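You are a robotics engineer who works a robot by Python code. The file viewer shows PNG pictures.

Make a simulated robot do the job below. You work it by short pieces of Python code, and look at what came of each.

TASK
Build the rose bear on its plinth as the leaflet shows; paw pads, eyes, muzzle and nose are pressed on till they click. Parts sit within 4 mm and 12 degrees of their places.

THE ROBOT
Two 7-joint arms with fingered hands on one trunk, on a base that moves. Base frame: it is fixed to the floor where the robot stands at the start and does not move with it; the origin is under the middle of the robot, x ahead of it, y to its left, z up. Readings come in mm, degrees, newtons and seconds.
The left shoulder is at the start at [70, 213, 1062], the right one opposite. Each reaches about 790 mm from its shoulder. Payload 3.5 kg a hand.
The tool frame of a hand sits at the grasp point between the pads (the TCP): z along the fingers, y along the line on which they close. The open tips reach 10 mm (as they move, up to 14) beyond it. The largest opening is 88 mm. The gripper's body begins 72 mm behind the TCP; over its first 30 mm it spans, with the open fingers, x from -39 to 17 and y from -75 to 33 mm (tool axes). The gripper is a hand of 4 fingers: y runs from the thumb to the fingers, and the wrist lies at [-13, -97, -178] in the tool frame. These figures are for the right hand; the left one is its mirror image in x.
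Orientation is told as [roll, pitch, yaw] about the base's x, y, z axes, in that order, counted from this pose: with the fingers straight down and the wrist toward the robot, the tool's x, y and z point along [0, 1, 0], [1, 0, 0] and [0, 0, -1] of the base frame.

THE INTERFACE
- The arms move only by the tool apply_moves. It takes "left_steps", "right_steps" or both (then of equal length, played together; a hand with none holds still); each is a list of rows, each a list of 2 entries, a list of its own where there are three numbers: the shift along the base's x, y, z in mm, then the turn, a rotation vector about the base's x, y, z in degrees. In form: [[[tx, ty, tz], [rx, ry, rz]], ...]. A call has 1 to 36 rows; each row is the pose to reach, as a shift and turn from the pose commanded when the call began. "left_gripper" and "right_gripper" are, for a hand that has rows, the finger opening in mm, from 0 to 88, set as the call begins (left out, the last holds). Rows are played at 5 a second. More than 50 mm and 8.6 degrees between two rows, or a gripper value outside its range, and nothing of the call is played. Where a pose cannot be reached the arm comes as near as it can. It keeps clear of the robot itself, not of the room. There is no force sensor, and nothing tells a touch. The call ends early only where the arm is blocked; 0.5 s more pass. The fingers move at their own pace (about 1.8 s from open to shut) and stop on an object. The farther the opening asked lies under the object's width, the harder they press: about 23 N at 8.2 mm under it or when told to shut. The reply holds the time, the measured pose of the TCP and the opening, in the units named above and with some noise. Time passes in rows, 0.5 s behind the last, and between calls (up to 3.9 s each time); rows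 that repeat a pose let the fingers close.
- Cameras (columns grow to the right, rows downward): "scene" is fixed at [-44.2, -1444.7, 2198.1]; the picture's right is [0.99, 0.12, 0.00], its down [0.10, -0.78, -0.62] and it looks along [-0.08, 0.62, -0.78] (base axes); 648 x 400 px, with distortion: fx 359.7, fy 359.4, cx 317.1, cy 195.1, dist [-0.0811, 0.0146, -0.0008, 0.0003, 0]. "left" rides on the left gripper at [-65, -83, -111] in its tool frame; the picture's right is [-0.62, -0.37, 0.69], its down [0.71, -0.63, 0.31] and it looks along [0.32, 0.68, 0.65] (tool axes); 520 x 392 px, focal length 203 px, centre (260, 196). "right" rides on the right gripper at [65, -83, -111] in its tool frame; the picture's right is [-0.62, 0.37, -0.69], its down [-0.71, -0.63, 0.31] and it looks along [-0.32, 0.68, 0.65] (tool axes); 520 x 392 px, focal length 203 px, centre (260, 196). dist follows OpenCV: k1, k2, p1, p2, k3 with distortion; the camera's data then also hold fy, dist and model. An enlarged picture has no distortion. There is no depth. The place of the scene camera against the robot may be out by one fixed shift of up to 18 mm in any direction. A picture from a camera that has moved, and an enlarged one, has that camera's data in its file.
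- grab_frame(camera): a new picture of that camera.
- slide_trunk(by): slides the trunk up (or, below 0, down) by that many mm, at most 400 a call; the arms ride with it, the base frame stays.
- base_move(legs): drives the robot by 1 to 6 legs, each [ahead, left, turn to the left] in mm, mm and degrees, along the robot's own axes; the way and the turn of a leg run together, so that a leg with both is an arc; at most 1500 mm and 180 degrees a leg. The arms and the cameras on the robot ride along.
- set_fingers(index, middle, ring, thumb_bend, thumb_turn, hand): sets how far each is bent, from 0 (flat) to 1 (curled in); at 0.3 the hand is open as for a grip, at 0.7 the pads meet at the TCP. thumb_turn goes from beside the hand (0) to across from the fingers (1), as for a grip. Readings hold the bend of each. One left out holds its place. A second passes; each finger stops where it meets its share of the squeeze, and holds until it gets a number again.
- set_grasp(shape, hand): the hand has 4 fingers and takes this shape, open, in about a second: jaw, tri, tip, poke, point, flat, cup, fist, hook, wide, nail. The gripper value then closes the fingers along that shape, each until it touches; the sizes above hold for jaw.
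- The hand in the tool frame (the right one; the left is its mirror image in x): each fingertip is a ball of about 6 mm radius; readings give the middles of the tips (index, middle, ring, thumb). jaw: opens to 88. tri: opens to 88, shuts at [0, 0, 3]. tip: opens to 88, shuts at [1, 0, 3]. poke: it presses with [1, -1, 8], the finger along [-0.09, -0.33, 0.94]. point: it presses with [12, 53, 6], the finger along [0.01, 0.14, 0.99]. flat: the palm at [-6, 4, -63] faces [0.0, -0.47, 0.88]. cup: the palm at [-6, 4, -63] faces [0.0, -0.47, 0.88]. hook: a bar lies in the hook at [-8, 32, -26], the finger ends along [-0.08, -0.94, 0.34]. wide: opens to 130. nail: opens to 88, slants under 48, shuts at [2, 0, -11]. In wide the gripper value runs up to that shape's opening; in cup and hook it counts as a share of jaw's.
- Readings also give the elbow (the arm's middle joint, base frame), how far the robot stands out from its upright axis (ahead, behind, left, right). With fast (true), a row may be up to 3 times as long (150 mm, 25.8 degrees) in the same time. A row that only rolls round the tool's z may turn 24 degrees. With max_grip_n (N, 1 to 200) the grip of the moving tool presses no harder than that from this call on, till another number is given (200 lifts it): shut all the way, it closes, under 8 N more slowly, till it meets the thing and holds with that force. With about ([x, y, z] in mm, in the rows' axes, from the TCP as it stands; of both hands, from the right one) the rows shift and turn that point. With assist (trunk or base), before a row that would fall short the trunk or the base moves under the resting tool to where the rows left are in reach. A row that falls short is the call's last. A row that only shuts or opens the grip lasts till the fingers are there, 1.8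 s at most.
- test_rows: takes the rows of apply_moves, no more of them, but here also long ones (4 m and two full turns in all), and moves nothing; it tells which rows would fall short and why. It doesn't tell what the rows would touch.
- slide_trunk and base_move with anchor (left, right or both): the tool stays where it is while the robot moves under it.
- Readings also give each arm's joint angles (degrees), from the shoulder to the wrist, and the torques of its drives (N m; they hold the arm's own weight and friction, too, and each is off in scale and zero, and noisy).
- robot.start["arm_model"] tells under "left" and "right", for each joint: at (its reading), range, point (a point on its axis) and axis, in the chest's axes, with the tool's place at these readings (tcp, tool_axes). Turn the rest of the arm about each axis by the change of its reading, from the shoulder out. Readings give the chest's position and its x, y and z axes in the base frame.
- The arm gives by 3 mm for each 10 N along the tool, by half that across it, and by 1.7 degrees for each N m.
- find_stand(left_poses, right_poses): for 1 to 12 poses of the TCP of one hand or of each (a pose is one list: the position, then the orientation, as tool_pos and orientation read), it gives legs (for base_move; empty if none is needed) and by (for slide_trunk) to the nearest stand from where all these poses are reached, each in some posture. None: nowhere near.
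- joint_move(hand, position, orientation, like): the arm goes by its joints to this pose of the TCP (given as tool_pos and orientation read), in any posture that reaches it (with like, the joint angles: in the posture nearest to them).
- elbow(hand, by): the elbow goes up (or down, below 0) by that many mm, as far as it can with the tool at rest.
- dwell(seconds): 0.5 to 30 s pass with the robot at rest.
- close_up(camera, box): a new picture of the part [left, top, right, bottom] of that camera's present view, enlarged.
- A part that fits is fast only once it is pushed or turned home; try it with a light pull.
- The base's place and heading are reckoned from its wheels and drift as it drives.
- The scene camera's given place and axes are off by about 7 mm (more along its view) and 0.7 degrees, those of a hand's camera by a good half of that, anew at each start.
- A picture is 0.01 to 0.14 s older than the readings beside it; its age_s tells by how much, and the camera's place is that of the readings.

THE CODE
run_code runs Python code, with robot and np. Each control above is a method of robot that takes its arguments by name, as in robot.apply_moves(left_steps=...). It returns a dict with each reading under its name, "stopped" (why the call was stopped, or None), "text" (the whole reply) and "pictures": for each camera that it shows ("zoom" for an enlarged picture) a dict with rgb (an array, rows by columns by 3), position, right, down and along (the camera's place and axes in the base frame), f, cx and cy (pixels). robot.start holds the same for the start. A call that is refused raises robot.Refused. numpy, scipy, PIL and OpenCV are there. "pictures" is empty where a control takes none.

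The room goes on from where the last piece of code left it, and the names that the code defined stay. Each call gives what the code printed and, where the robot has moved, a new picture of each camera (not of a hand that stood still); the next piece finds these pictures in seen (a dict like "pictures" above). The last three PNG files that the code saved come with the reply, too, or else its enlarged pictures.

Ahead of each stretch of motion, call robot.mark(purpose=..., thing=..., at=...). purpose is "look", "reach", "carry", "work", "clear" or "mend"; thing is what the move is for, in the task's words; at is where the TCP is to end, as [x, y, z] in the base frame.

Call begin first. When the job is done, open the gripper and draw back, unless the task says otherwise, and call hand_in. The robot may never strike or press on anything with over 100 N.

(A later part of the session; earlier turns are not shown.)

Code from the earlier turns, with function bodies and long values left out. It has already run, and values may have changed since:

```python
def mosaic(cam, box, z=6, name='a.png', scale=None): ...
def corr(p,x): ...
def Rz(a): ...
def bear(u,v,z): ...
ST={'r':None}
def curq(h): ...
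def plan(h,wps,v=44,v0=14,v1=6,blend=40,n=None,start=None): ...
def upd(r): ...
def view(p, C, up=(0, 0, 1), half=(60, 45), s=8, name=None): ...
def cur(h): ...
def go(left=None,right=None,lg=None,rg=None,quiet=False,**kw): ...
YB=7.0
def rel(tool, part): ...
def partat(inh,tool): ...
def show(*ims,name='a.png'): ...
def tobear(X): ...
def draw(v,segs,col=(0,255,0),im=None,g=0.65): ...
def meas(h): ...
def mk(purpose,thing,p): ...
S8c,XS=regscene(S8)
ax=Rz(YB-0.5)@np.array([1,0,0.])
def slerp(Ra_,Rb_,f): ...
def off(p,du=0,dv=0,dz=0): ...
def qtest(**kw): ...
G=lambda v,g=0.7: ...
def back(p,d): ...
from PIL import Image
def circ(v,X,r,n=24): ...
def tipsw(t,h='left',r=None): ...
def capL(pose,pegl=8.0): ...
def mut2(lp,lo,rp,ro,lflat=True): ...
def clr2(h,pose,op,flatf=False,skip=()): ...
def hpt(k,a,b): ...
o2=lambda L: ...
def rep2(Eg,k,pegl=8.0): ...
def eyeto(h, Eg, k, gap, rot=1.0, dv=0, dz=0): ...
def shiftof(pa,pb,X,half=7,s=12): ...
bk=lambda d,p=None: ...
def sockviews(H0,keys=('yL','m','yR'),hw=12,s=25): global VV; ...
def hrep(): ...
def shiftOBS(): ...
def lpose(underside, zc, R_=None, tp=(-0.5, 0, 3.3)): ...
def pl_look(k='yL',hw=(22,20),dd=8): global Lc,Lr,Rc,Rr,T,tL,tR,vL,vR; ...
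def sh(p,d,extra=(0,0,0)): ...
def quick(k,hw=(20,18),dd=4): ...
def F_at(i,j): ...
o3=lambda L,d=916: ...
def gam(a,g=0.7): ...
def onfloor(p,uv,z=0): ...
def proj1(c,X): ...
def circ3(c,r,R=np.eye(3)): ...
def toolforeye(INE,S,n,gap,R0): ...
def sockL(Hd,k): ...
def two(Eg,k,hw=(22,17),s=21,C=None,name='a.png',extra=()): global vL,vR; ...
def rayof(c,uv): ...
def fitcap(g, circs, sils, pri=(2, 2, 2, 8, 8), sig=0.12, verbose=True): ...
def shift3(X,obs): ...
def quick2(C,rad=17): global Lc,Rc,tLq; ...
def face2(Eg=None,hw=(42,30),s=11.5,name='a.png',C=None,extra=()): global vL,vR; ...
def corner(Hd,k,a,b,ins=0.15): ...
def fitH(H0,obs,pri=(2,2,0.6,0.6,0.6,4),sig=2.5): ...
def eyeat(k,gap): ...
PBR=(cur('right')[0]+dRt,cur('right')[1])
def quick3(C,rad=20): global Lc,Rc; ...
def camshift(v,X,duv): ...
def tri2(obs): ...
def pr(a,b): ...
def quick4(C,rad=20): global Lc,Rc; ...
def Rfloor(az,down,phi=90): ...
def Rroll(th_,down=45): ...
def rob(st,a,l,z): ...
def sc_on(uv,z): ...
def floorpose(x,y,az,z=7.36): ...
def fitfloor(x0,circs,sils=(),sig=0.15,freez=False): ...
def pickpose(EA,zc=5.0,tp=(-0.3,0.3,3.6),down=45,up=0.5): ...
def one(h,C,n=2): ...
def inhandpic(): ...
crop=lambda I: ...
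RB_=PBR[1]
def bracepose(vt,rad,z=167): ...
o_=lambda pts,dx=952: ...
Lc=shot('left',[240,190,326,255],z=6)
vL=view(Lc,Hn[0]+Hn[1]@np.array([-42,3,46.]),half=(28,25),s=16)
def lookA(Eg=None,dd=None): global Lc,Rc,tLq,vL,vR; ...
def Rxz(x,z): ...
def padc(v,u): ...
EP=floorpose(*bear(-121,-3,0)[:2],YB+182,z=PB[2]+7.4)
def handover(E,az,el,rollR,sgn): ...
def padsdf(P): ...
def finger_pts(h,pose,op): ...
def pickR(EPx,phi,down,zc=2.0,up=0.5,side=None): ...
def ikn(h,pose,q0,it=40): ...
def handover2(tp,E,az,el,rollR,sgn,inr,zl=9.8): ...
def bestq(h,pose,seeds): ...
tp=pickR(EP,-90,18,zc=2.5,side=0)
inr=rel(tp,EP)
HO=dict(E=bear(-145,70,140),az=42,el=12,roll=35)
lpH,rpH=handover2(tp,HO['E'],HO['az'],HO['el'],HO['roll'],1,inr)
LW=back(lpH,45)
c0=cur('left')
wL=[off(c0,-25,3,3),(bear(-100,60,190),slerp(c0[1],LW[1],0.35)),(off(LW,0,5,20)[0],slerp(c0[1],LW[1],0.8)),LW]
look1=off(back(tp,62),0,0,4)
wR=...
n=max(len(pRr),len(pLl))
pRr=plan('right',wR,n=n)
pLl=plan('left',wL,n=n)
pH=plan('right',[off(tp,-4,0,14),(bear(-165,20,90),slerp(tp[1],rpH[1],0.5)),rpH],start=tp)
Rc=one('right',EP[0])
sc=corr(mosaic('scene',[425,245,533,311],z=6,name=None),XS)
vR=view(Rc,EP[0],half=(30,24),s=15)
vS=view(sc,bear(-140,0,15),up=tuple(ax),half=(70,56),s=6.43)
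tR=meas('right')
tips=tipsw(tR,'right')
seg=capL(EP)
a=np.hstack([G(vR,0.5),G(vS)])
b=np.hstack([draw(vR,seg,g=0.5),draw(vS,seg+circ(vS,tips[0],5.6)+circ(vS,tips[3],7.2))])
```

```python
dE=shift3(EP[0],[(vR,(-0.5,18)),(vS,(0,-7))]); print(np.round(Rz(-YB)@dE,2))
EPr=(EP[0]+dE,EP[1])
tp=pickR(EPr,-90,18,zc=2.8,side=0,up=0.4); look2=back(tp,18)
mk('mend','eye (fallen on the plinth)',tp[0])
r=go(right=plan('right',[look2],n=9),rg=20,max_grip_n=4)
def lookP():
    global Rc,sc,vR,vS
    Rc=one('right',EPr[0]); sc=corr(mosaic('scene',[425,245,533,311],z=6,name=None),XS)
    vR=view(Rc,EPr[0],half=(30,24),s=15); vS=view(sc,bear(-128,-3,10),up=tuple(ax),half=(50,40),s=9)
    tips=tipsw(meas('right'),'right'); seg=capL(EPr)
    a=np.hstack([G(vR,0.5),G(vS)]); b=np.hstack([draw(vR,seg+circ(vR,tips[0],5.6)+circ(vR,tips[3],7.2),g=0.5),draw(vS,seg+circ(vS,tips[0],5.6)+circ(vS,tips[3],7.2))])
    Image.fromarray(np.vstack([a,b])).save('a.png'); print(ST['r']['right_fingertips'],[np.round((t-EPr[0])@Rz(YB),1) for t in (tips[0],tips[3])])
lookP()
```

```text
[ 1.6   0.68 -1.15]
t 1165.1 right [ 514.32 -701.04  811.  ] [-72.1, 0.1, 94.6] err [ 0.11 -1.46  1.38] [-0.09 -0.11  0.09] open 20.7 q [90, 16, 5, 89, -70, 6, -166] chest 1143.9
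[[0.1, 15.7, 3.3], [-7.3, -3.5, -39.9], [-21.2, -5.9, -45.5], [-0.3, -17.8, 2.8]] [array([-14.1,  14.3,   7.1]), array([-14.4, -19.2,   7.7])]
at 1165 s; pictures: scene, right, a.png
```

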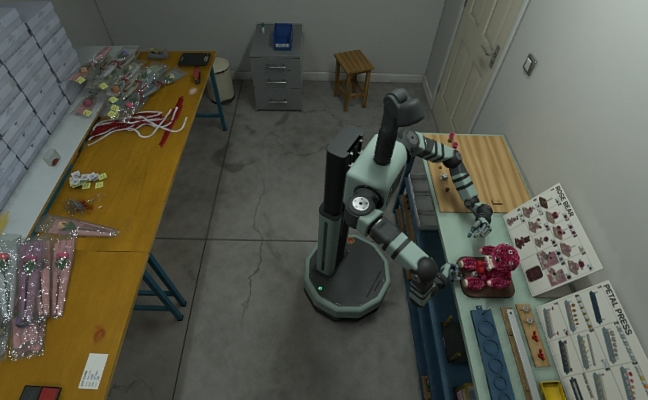

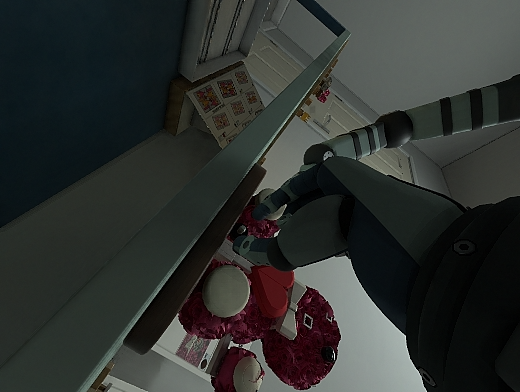

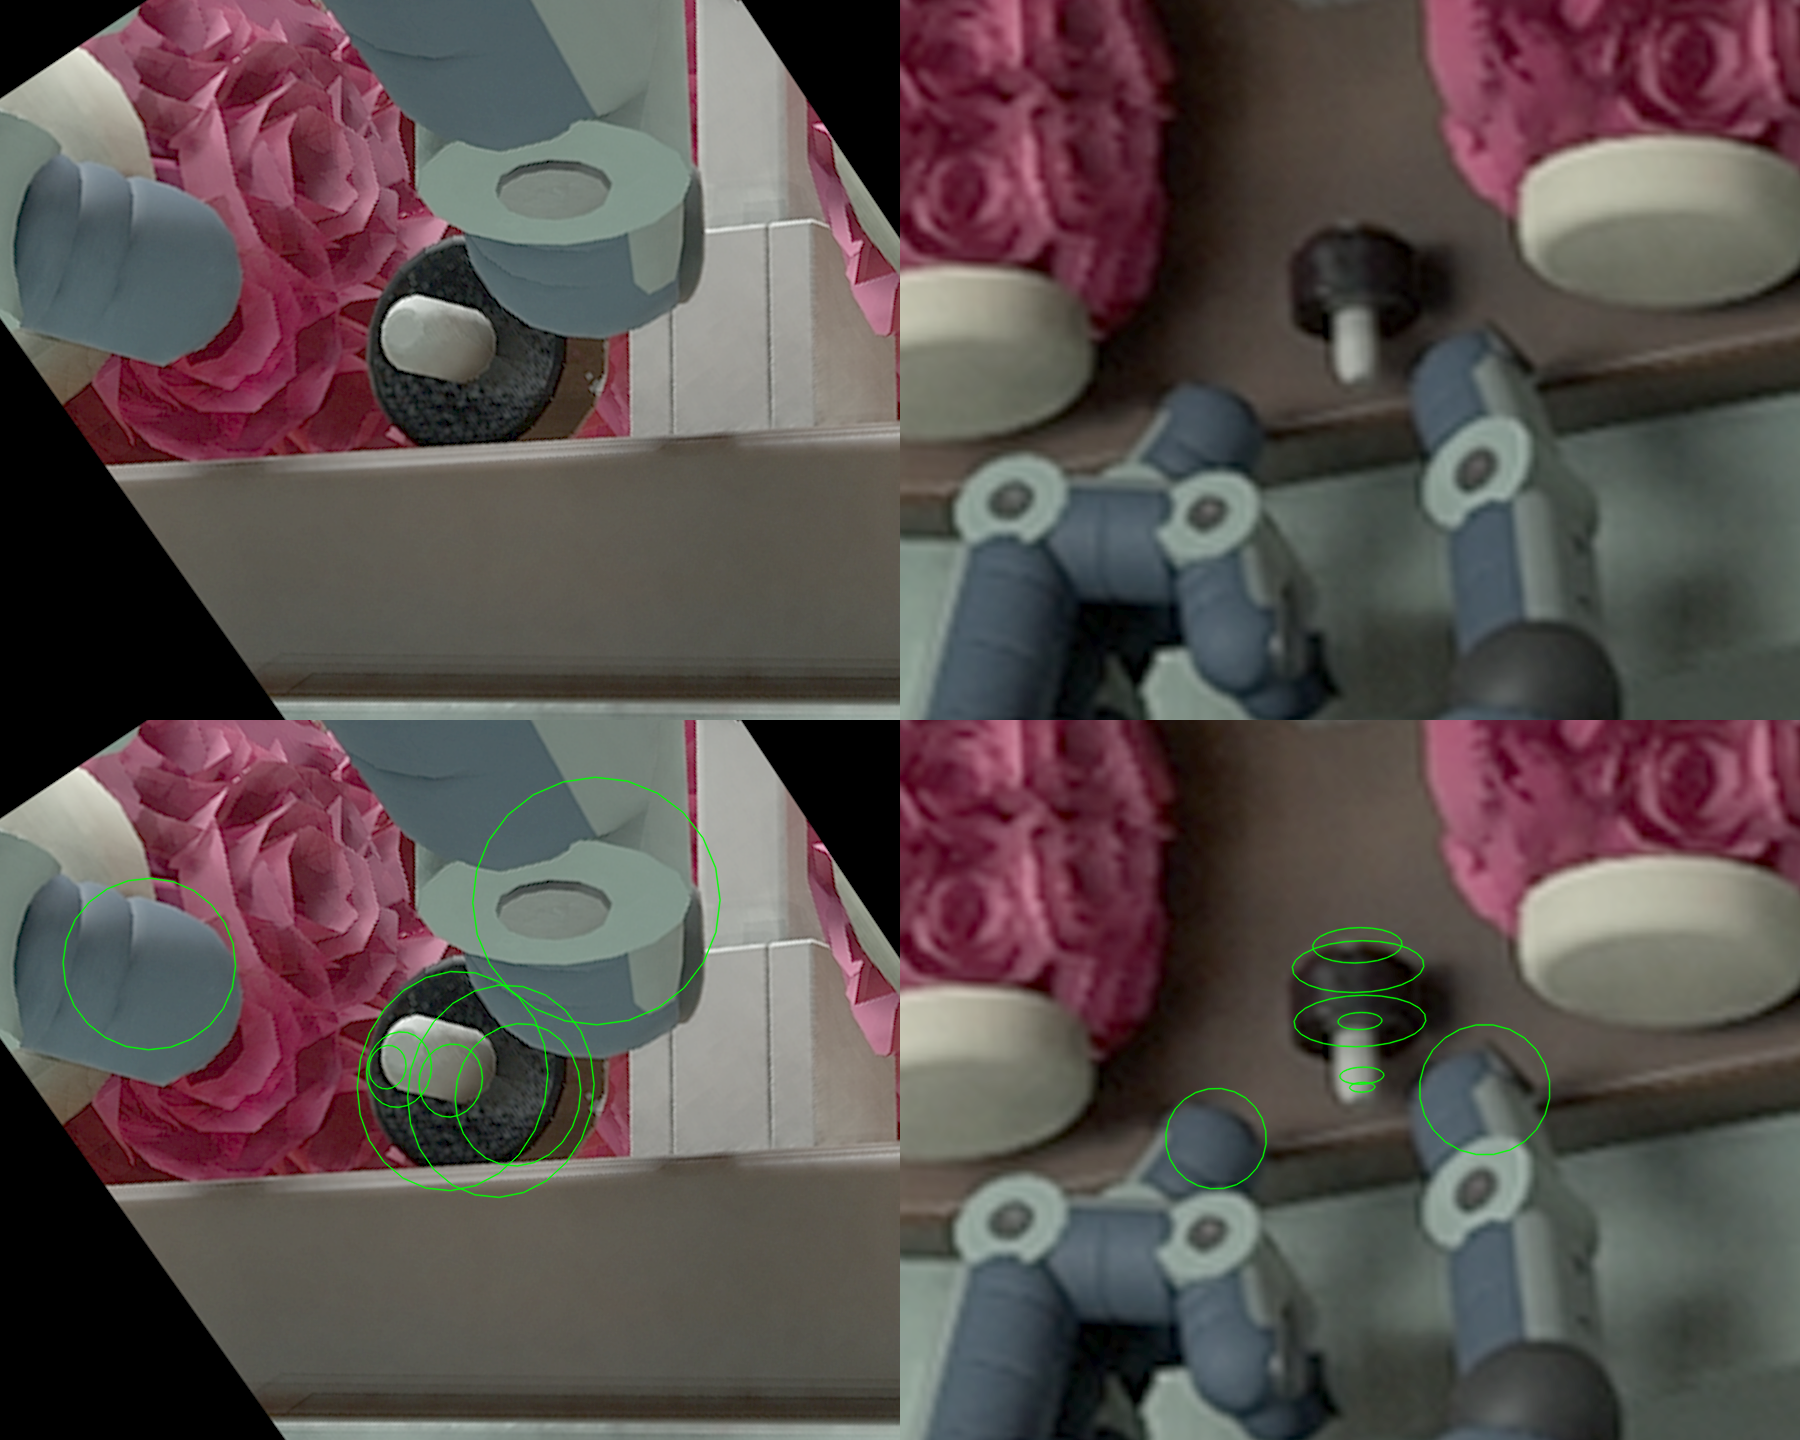

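```python
dE2=shift3(EPr[0],[(vR,(14,-43)),(vS,(5,-10))]); print(np.round(Rz(-YB)@dE2,2))
EPr2=(EPr[0]+dE2,EPr[1])
tp2=pickR(EPr2,-90,18,zc=2.8,side=0,up=0.2)
errR=meas('right')[0]-cur('right')[0]; print(np.round(errR,2))
tgt=(tp2[0]-errR*0.8,tp2[1]); print(np.round(Rz(-YB)@(tgt[0]-cur('right')[0]),2))
r=go(right=plan('right',[tgt],v=8,v0=5,v1=3))
EPr=EPr2
lookP()
```

```text
[-0.23 -1.61  2.64]
[ 0.11 -1.46  1.38]
[16.91 -0.44 -4.23]
t 1166.1 right [ 531.4  -700.09  805.4 ] [-72.1, 0.1, 94.6] err [ 0.33 -1.64  0.01] [-0.09 -0.11  0.09] open 20.7 q [89, 15, 7, 84, -68, 6, -163] chest 1144.0
[[0.1, 15.7, 3.3], [-7.3, -3.5, -39.9], [-21.2, -5.9, -45.5], [-0.3, -17.8, 2.8]] [array([ 3.2, 15.3, -1.1]), array([  2.9, -18.2,  -0.5])]
at 1166 s; pictures: scene, right, a.png
```

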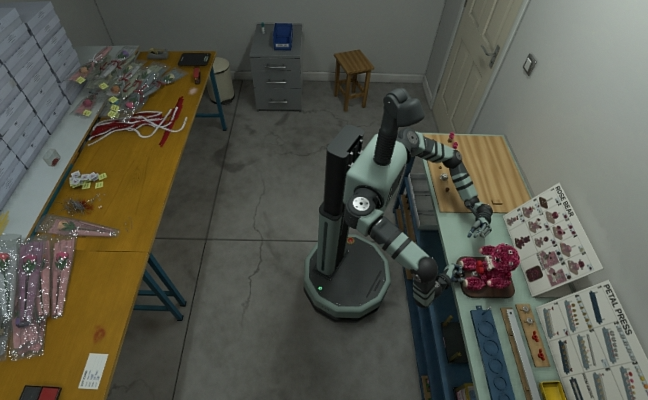

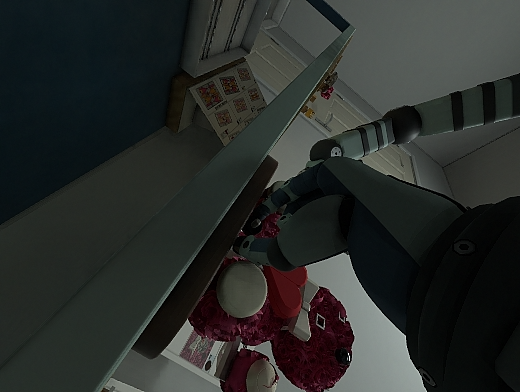

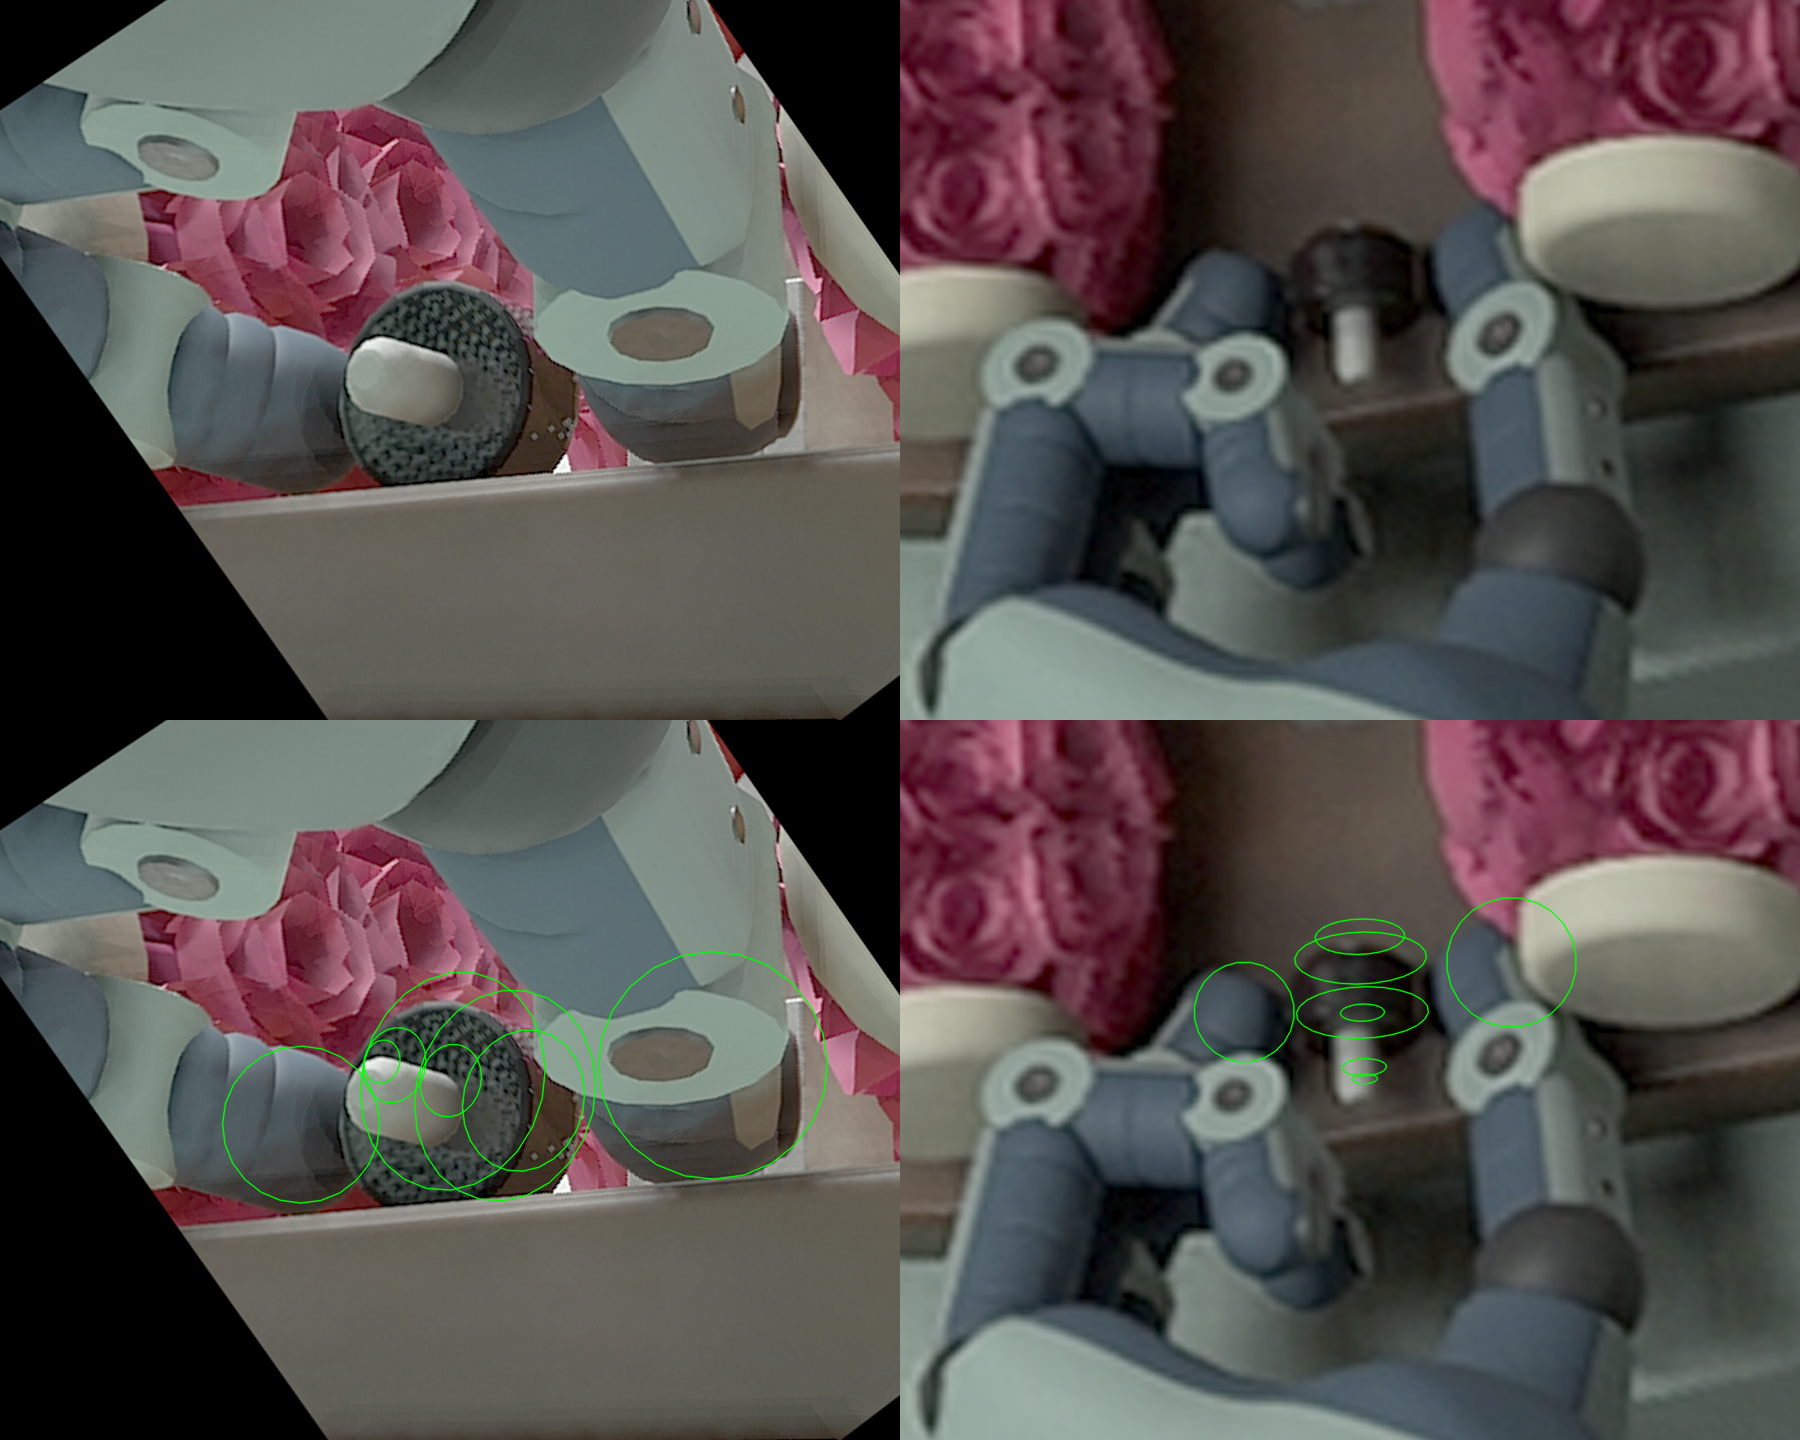

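```python
r=go(right=[cur('right')],rg=0,max_grip_n=4)
lookP()
```

```text
t 1167.4 right [ 531.21 -700.2   805.2 ] [-72.1, 0.1, 94.6] err [ 0.13 -1.74 -0.19] [-0.09 -0.11  0.09] open 11.3 q [89, 15, 7, 84, -68, 6, -163] chest 1143.9
[[-0.2, 12.6, 3.1], [-7.7, -2.7, -43.5], [-20.6, -6.0, -50.0], [0.1, -11.4, 3.2]] [array([ 2.9, 12.1, -1. ]), array([  3. , -11.9,  -1.2])]
at 1167 s; pictures: scene, right, a.png
```

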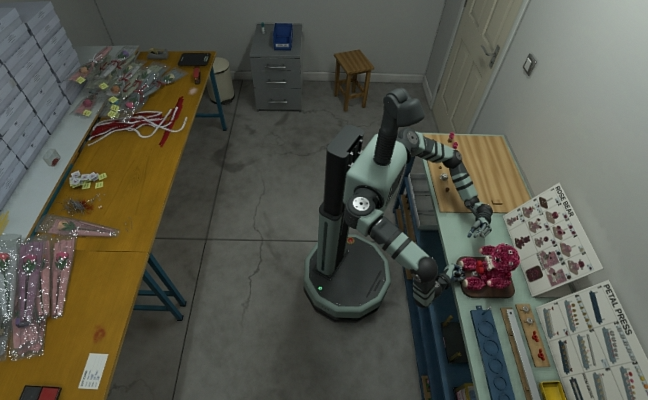

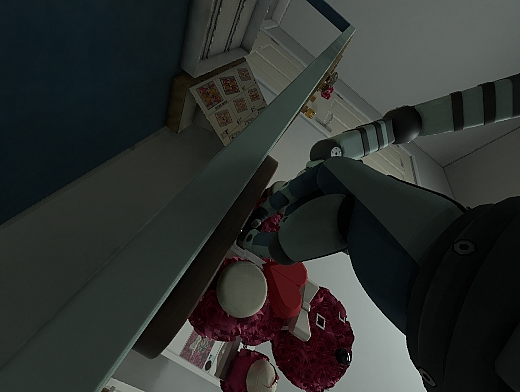

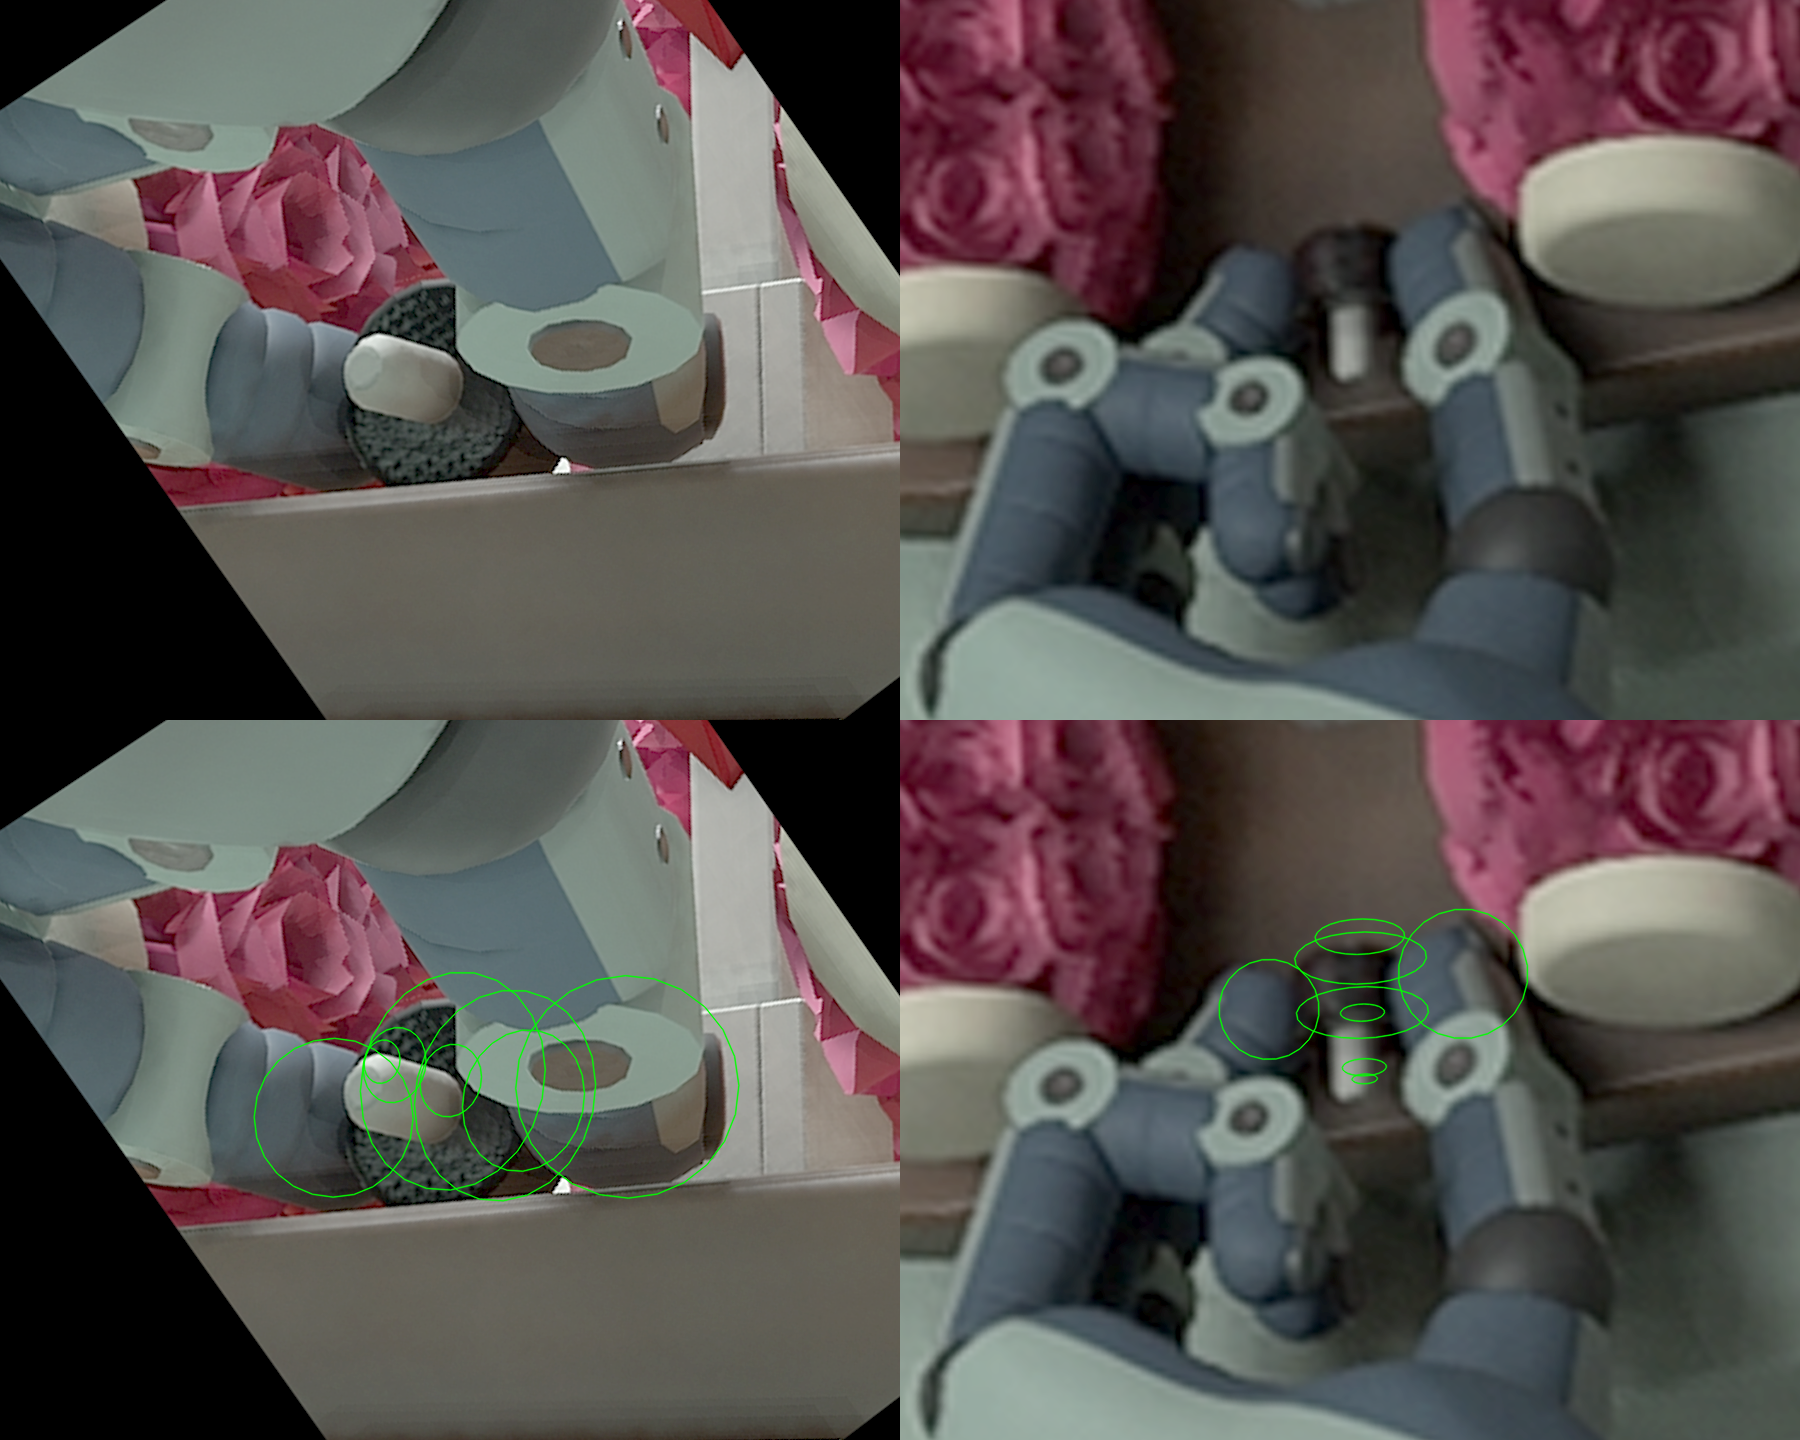

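```python
cR0=cur('right')
aT=cR0[1].T@EP[1][:,2]
INR=(np.array([0.4,0.3,3.15])-aT*2.8, cR0[1].T@EP[1]); print(INR)
lpH,rpH=handover2(cR0,HO['E'],HO['az'],HO['el'],HO['roll'],1,INR)
wR=[off(cR0,-9,0,8),(off(cR0,-30,8,45)[0],slerp(cR0[1],rpH[1],0.15)),(bear(-165,45,115),slerp(cR0[1],rpH[1],0.7)),rpH]
pH=plan('right',wR,v0=6); n=len(pH)
pL=plan('left',[back(lpH,16)],n=n)
print(n,[clr2('right',p,12) for p in pH]); print([mut2(a,24,b,12,False)[0] for a,b in zip(pL,pH)])
ok,tx=qtest(left=pL,right=pH); print(ok,tx)
if ok:
    mk('mend','eye (hand-over to the left hand)',rpH[0])
    r=go(left=pL,right=pH)
    Eh=partat(INR,meas('right'))
    def lookH(hw=(26,20),s=17):
        global Rc,Lc,vR,vL,Eh
        Eh=partat(INR,meas('right')); C=Eh[0]+Eh[1][:,2]*8
        Rc=one('right',C); Lc=one('left',C)
        Eh=partat(INR,Rc['tool'])
        vR=view(Rc,C,half=hw,s=s); vL=view(Lc,C,half=hw,s=s)
        tr=tipsw(Rc['tool'],'right'); tl=tipsw(Lc['tool'],'left')
        def dr(v):
            im=draw(v,capL(Eh)+circ(v,tr[0],5.6)+circ(v,tr[3],7.2),g=0.55)
            return draw(v,circ(v,tl[0],5.6)+circ(v,tl[3],7.2),col=(255,255,0),im=im)
        Image.fromarray(np.vstack([np.hstack([G(vL,0.55),G(vR,0.55)]),np.hstack([dr(vL),dr(vR)])])).save('a.png'); print(vL['rgb'].shape,'eye in left tool',np.round(rel(Lc['tool'],Eh)[0],2),np.round(rel(Lc['tool'],Eh)[1][:,2],3))
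    lookH()
```

```text
(array([1.26, 0.2 , 0.49]), array([[-0.95, -0.01, -0.31],
       [ 0.  , -1.  ,  0.03],
       [-0.31,  0.03,  0.95]]))
12 [(0.5, 'plinth'), (3.8, 'pad2'), (15.1, 'pad2'), (23.6, 'pad1'), (26.4, 'pad1'), (30.2, 'pad1'), (34.4, 'pad1'), (36.1, 'pad1'), (36.4, 'pad1'), (36.8, 'pad1'), (32.5, 'pad2'), (29.9, 'pad2')]
[115.5, 110.3, 101.6, 92.9, 82.9, 70.1, 56.4, 42.3, 26.9, 19.3, 16.4, 15.3]
True test: every row is in reach
t 1171.0 left [ 516.51 -609.3   941.3 ] [-69.8, -53.0, -59.9] err [ 0.12  0.63 -0.08] [ 0.03  0.05 -0.02] open 26.4 q [57, 39, 85, 75, -39, -57, -58] chest 1145.4
t 1171.0 right [ 499.51 -630.34  937.5 ] [-85.3, -34.7, 142.4] err [-0.1  -1.04  0.06] [-0.03 -0.12 -0.13] open 11.9 q [60, 23, 77, 56, -67, -76, -120] chest 1145.4
(680, 884, 3) eye in left tool [ 0.06  1.35 26.99] [ 0.  0. -1.]
at 1171 s; pictures: scene, right, left, a.png
```

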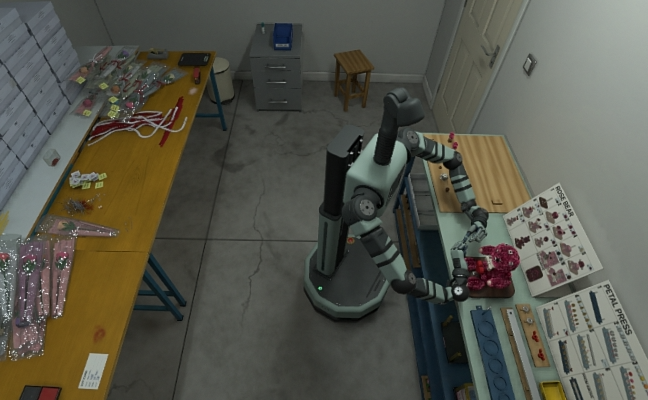

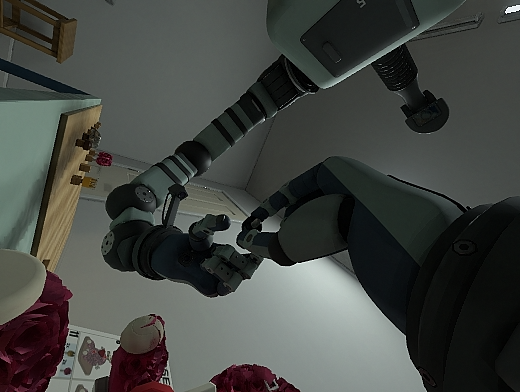

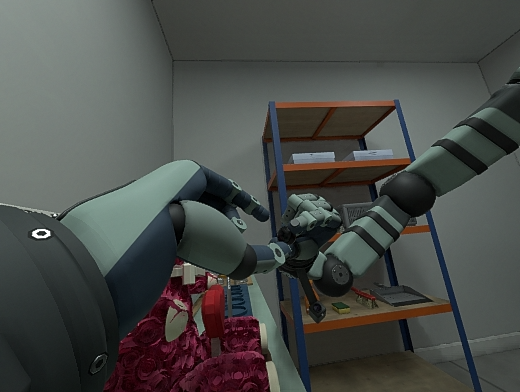

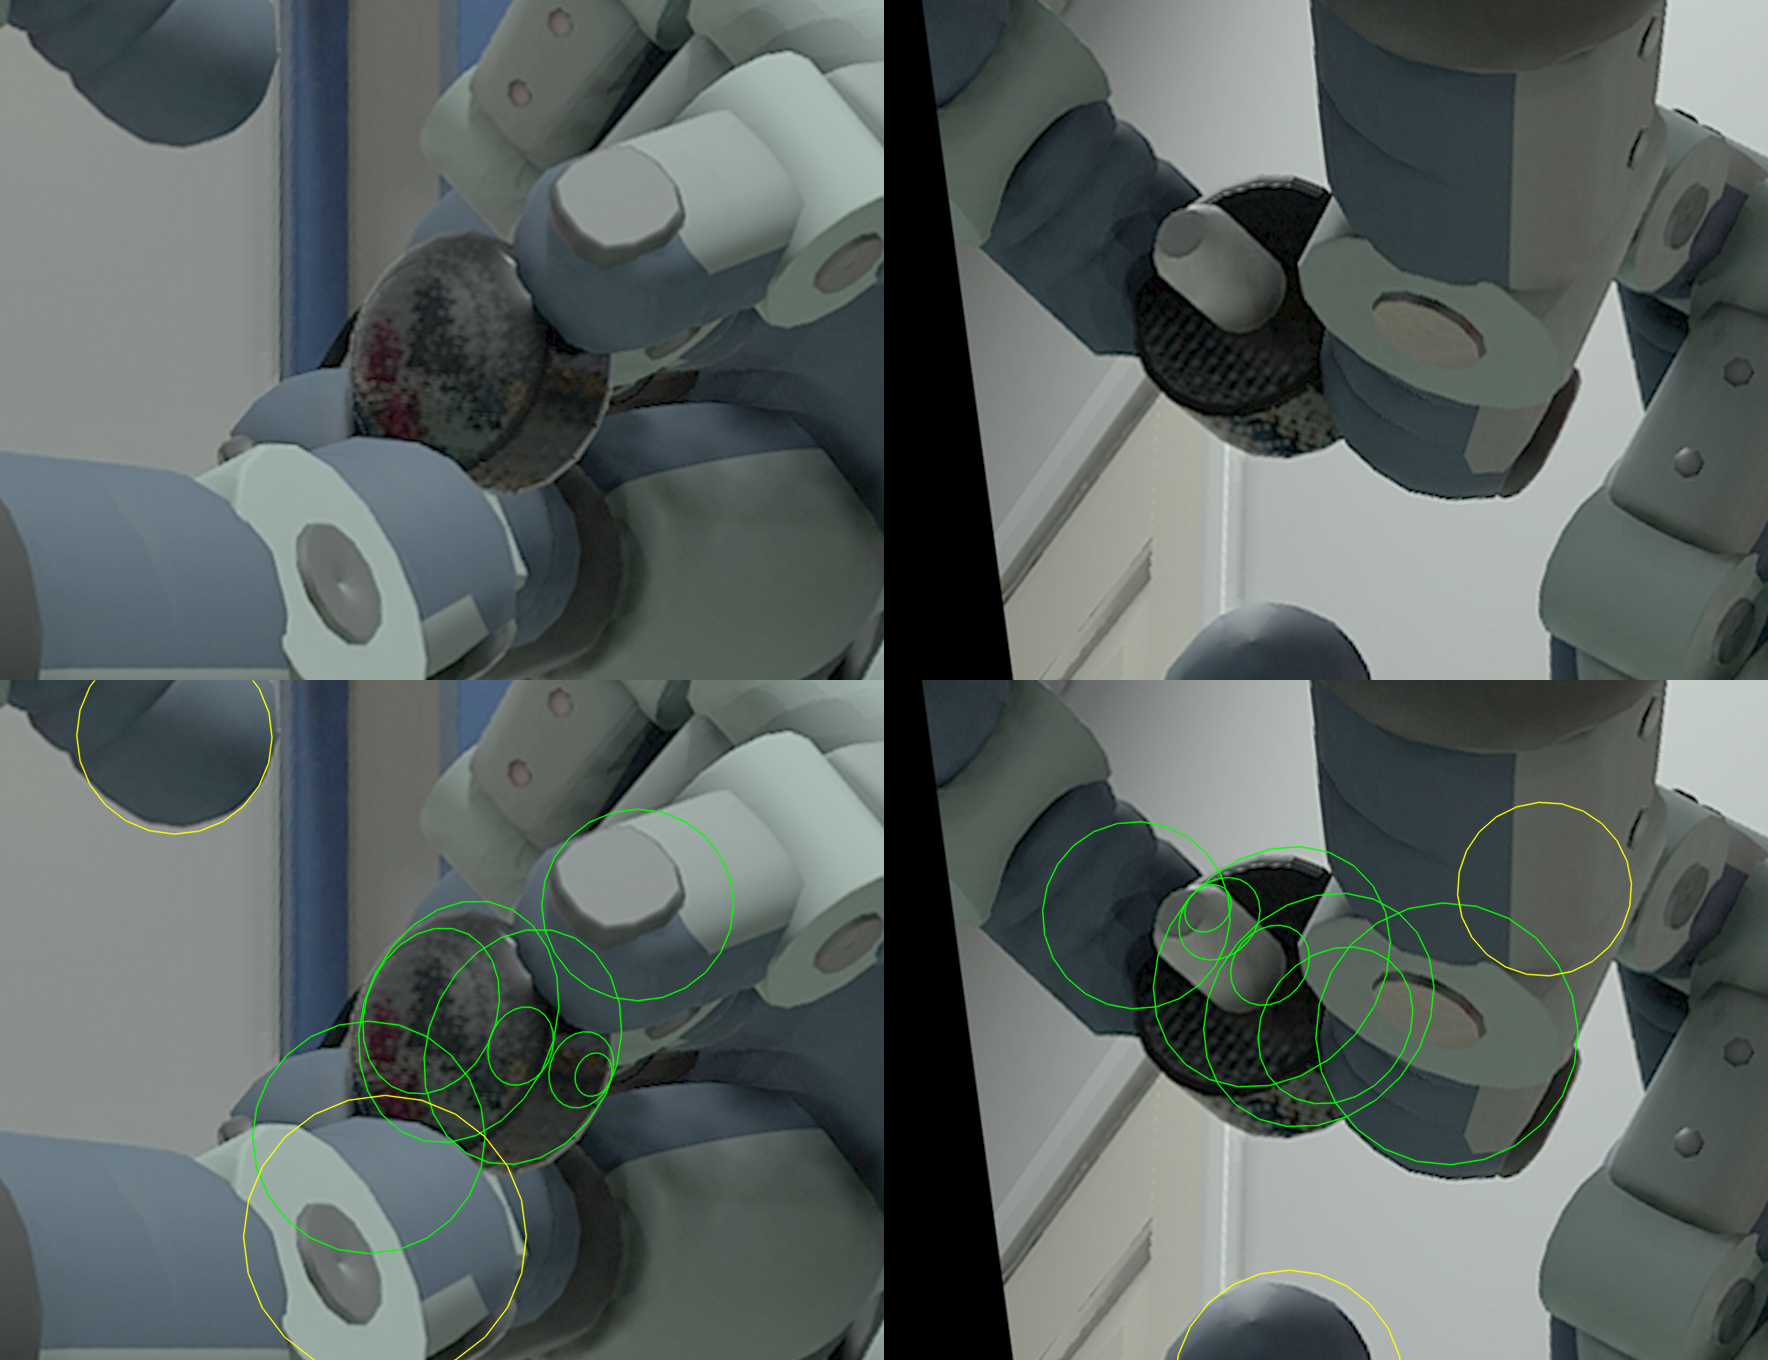

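```python
dd_=shift3(Eh[0],[(vL,(-13,13)),(vR,(-1,6))])
Eh2=(Eh[0]+dd_,Eh[1]); inl=rel(Lc['tool'],Eh2); print(np.round(Lc['tool'][1].T@dd_,2),np.round(inl[0],2))
cl=cur('left')
tgt=(cl[0]+cl[1]@(inl[0]-np.array([-0.2,0.2,9.6])),cl[1]); print(np.round(cl[1].T@(tgt[0]-cl[0]),2))
mk('mend','eye (hand-over to the left hand)',tgt[0])
r=go(left=plan('left',[tgt],v=8,v0=5,v1=3),lg=21)
INR=rel(Rc['tool'],(Eh[0]+shift3(Eh[0],[(vR,(-21,10))]),Eh[1]))
lookH(); print(ST['r']['left_fingertips'],ST['r']['right_fingertips'])
```

```text
[ 0.66 -0.34  0.01] [ 0.72  1.01 27.  ]
[ 0.92  0.81 17.4 ]
t 1172.3 left [ 505.31 -623.76  935.6 ] [-69.8, -53.1, -59.9] err [-0.42 -0.47 -2.3 ] [-0.05 -0.01 -0.02] open 19.9 q [57, 37, 84, 75, -39, -55, -60] chest 1145.4
(680, 884, 3) eye in left tool [-2.44  0.02  8.82] [ 0.  0. -1.]
[[0.1, 16.5, 4.5], [7.0, -2.7, -40.1], [21.0, -5.3, -46.1], [-0.2, -17.5, 2.1]] [[-0.2, 12.6, 3.1], [-6.9, -2.8, -45.8], [-21.0, -6.1, -51.8], [0.2, -10.9, 2.5]]
at 1172 s; pictures: scene, left, a.png
```

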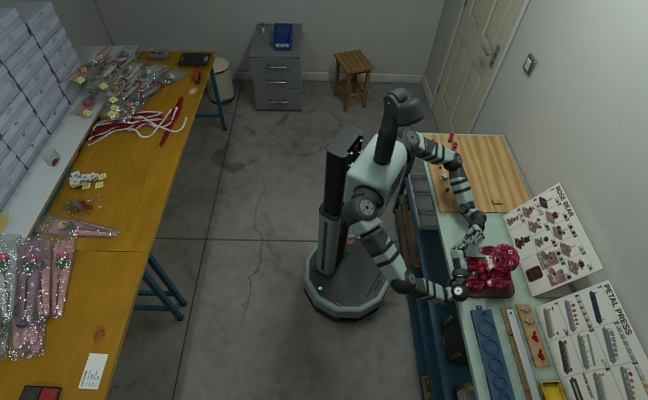

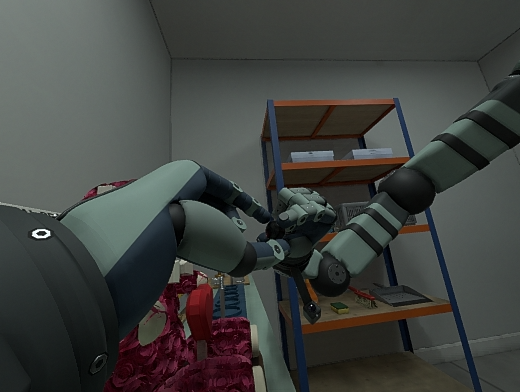

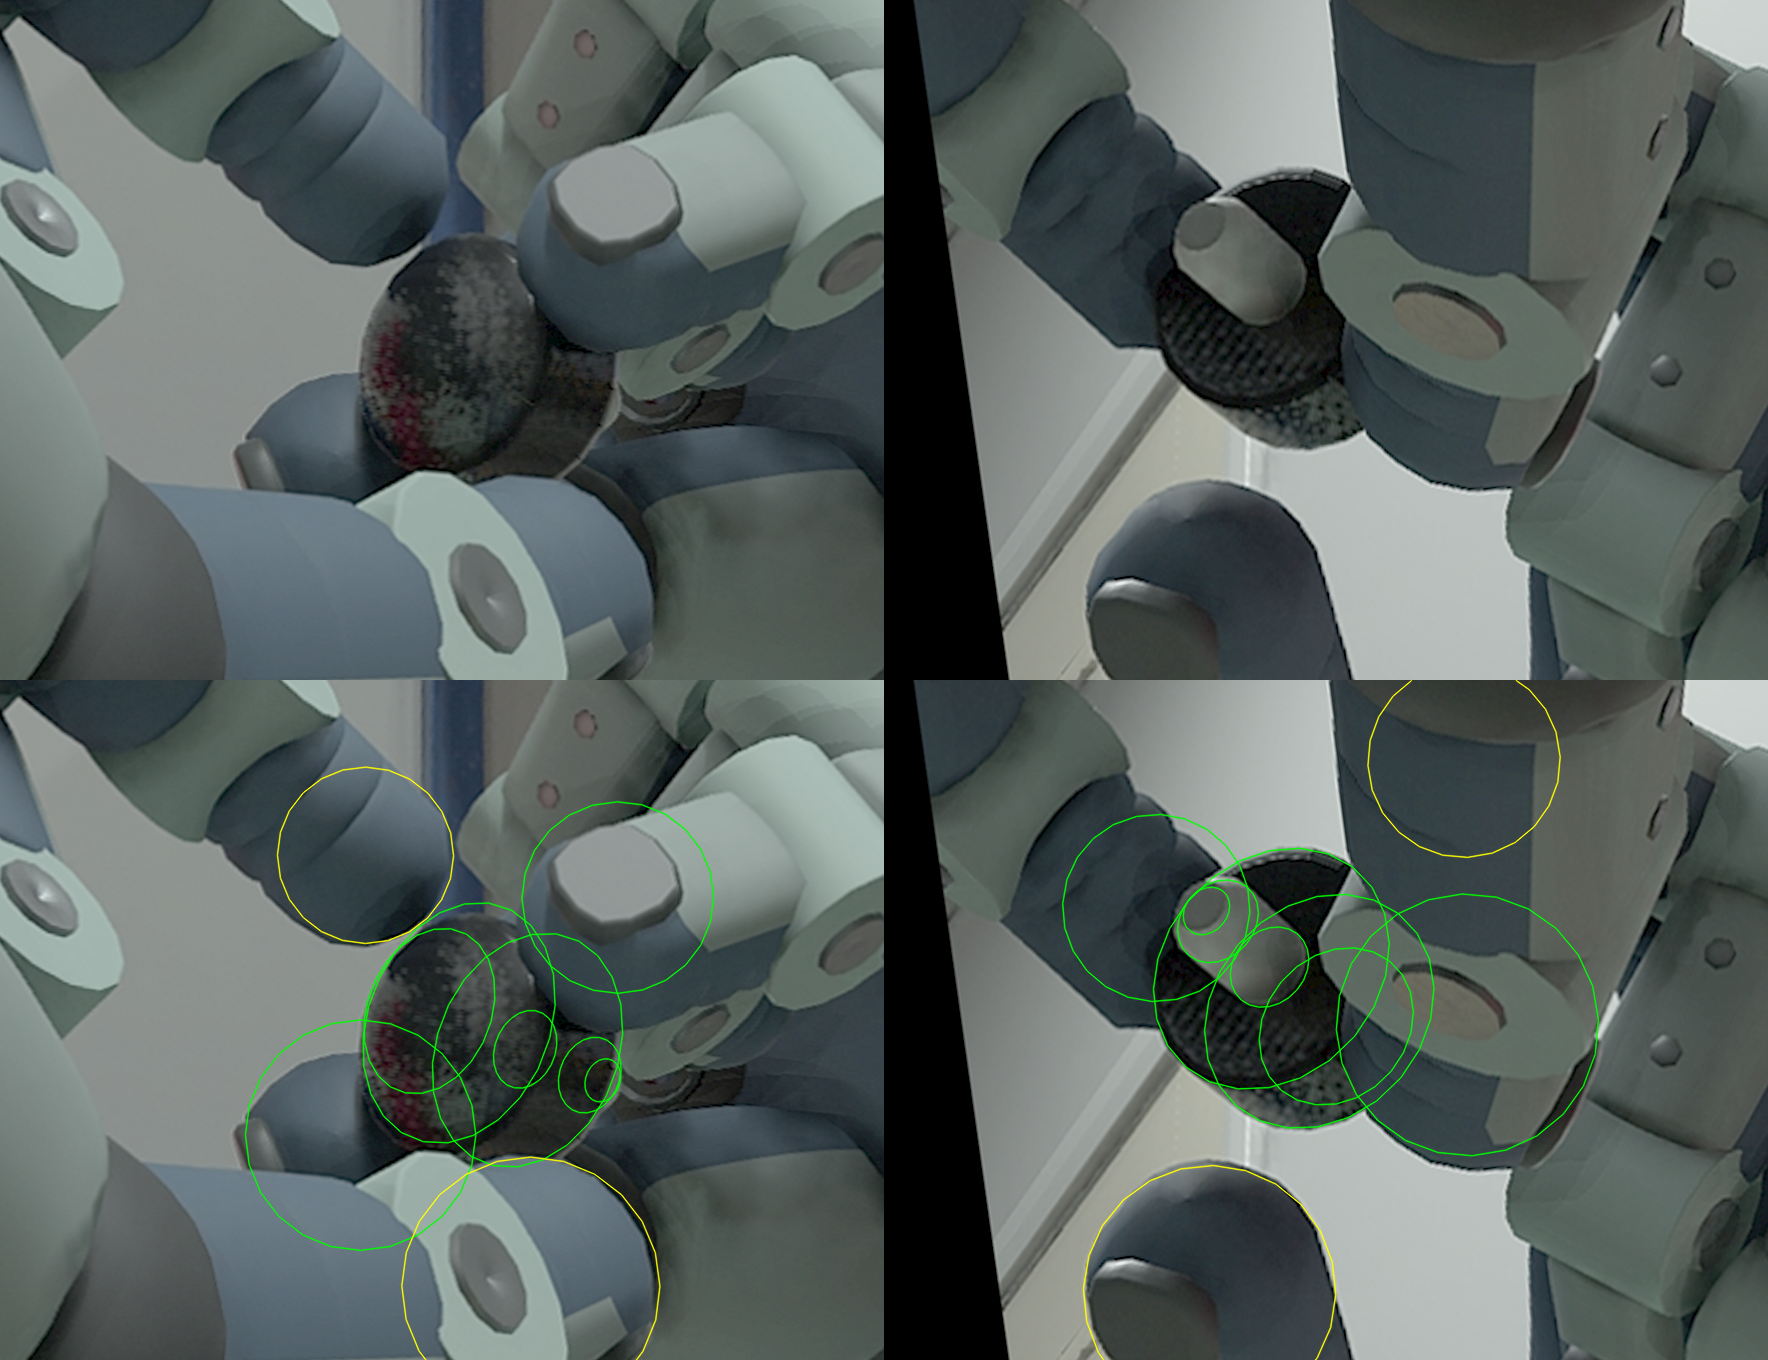

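```python
dd_=shift3(Eh[0],[(vL,(1,9)),(vR,(0,3))]); Eh2=(Eh[0]+dd_,Eh[1]); inl=rel(Lc['tool'],Eh2); print(np.round(inl[0],2))
cl=cur('left'); dl=inl[0]-np.array([-0.1,0.0,9.6]); print(np.round(dl,2),np.round(cl[1]@dl,2))
r=go(left=[(cl[0]+cl[1]@dl*0.6,cl[1]),(cl[0]+cl[1]@dl,cl[1])])
lookH(); print(ST['r']['left_fingertips'],ST['r']['right_fingertips'])
```

```text
[-2.05 -0.23  9.24]
[-1.95 -0.23 -0.36] [-1.16  1.29  0.99]
t 1173.0 left [ 503.7  -622.58  939.4 ] [-69.7, -53.1, -59.9] err [-0.87 -0.59  0.51] [-0.02 -0.06  0.06] open 19.9 q [58, 38, 83, 76, -39, -55, -60] chest 1145.4
(680, 884, 3) eye in left tool [ 0.54 -0.54  9.78] [ 0.  0. -1.]
[[0.1, 16.5, 4.5], [7.0, -2.7, -40.1], [21.0, -5.3, -46.1], [-0.2, -17.5, 2.1]] [[-0.2, 12.6, 3.1], [-6.9, -2.8, -45.8], [-21.0, -6.1, -51.8], [0.2, -10.9, 2.5]]
at 1173 s; pictures: scene, a.png
```

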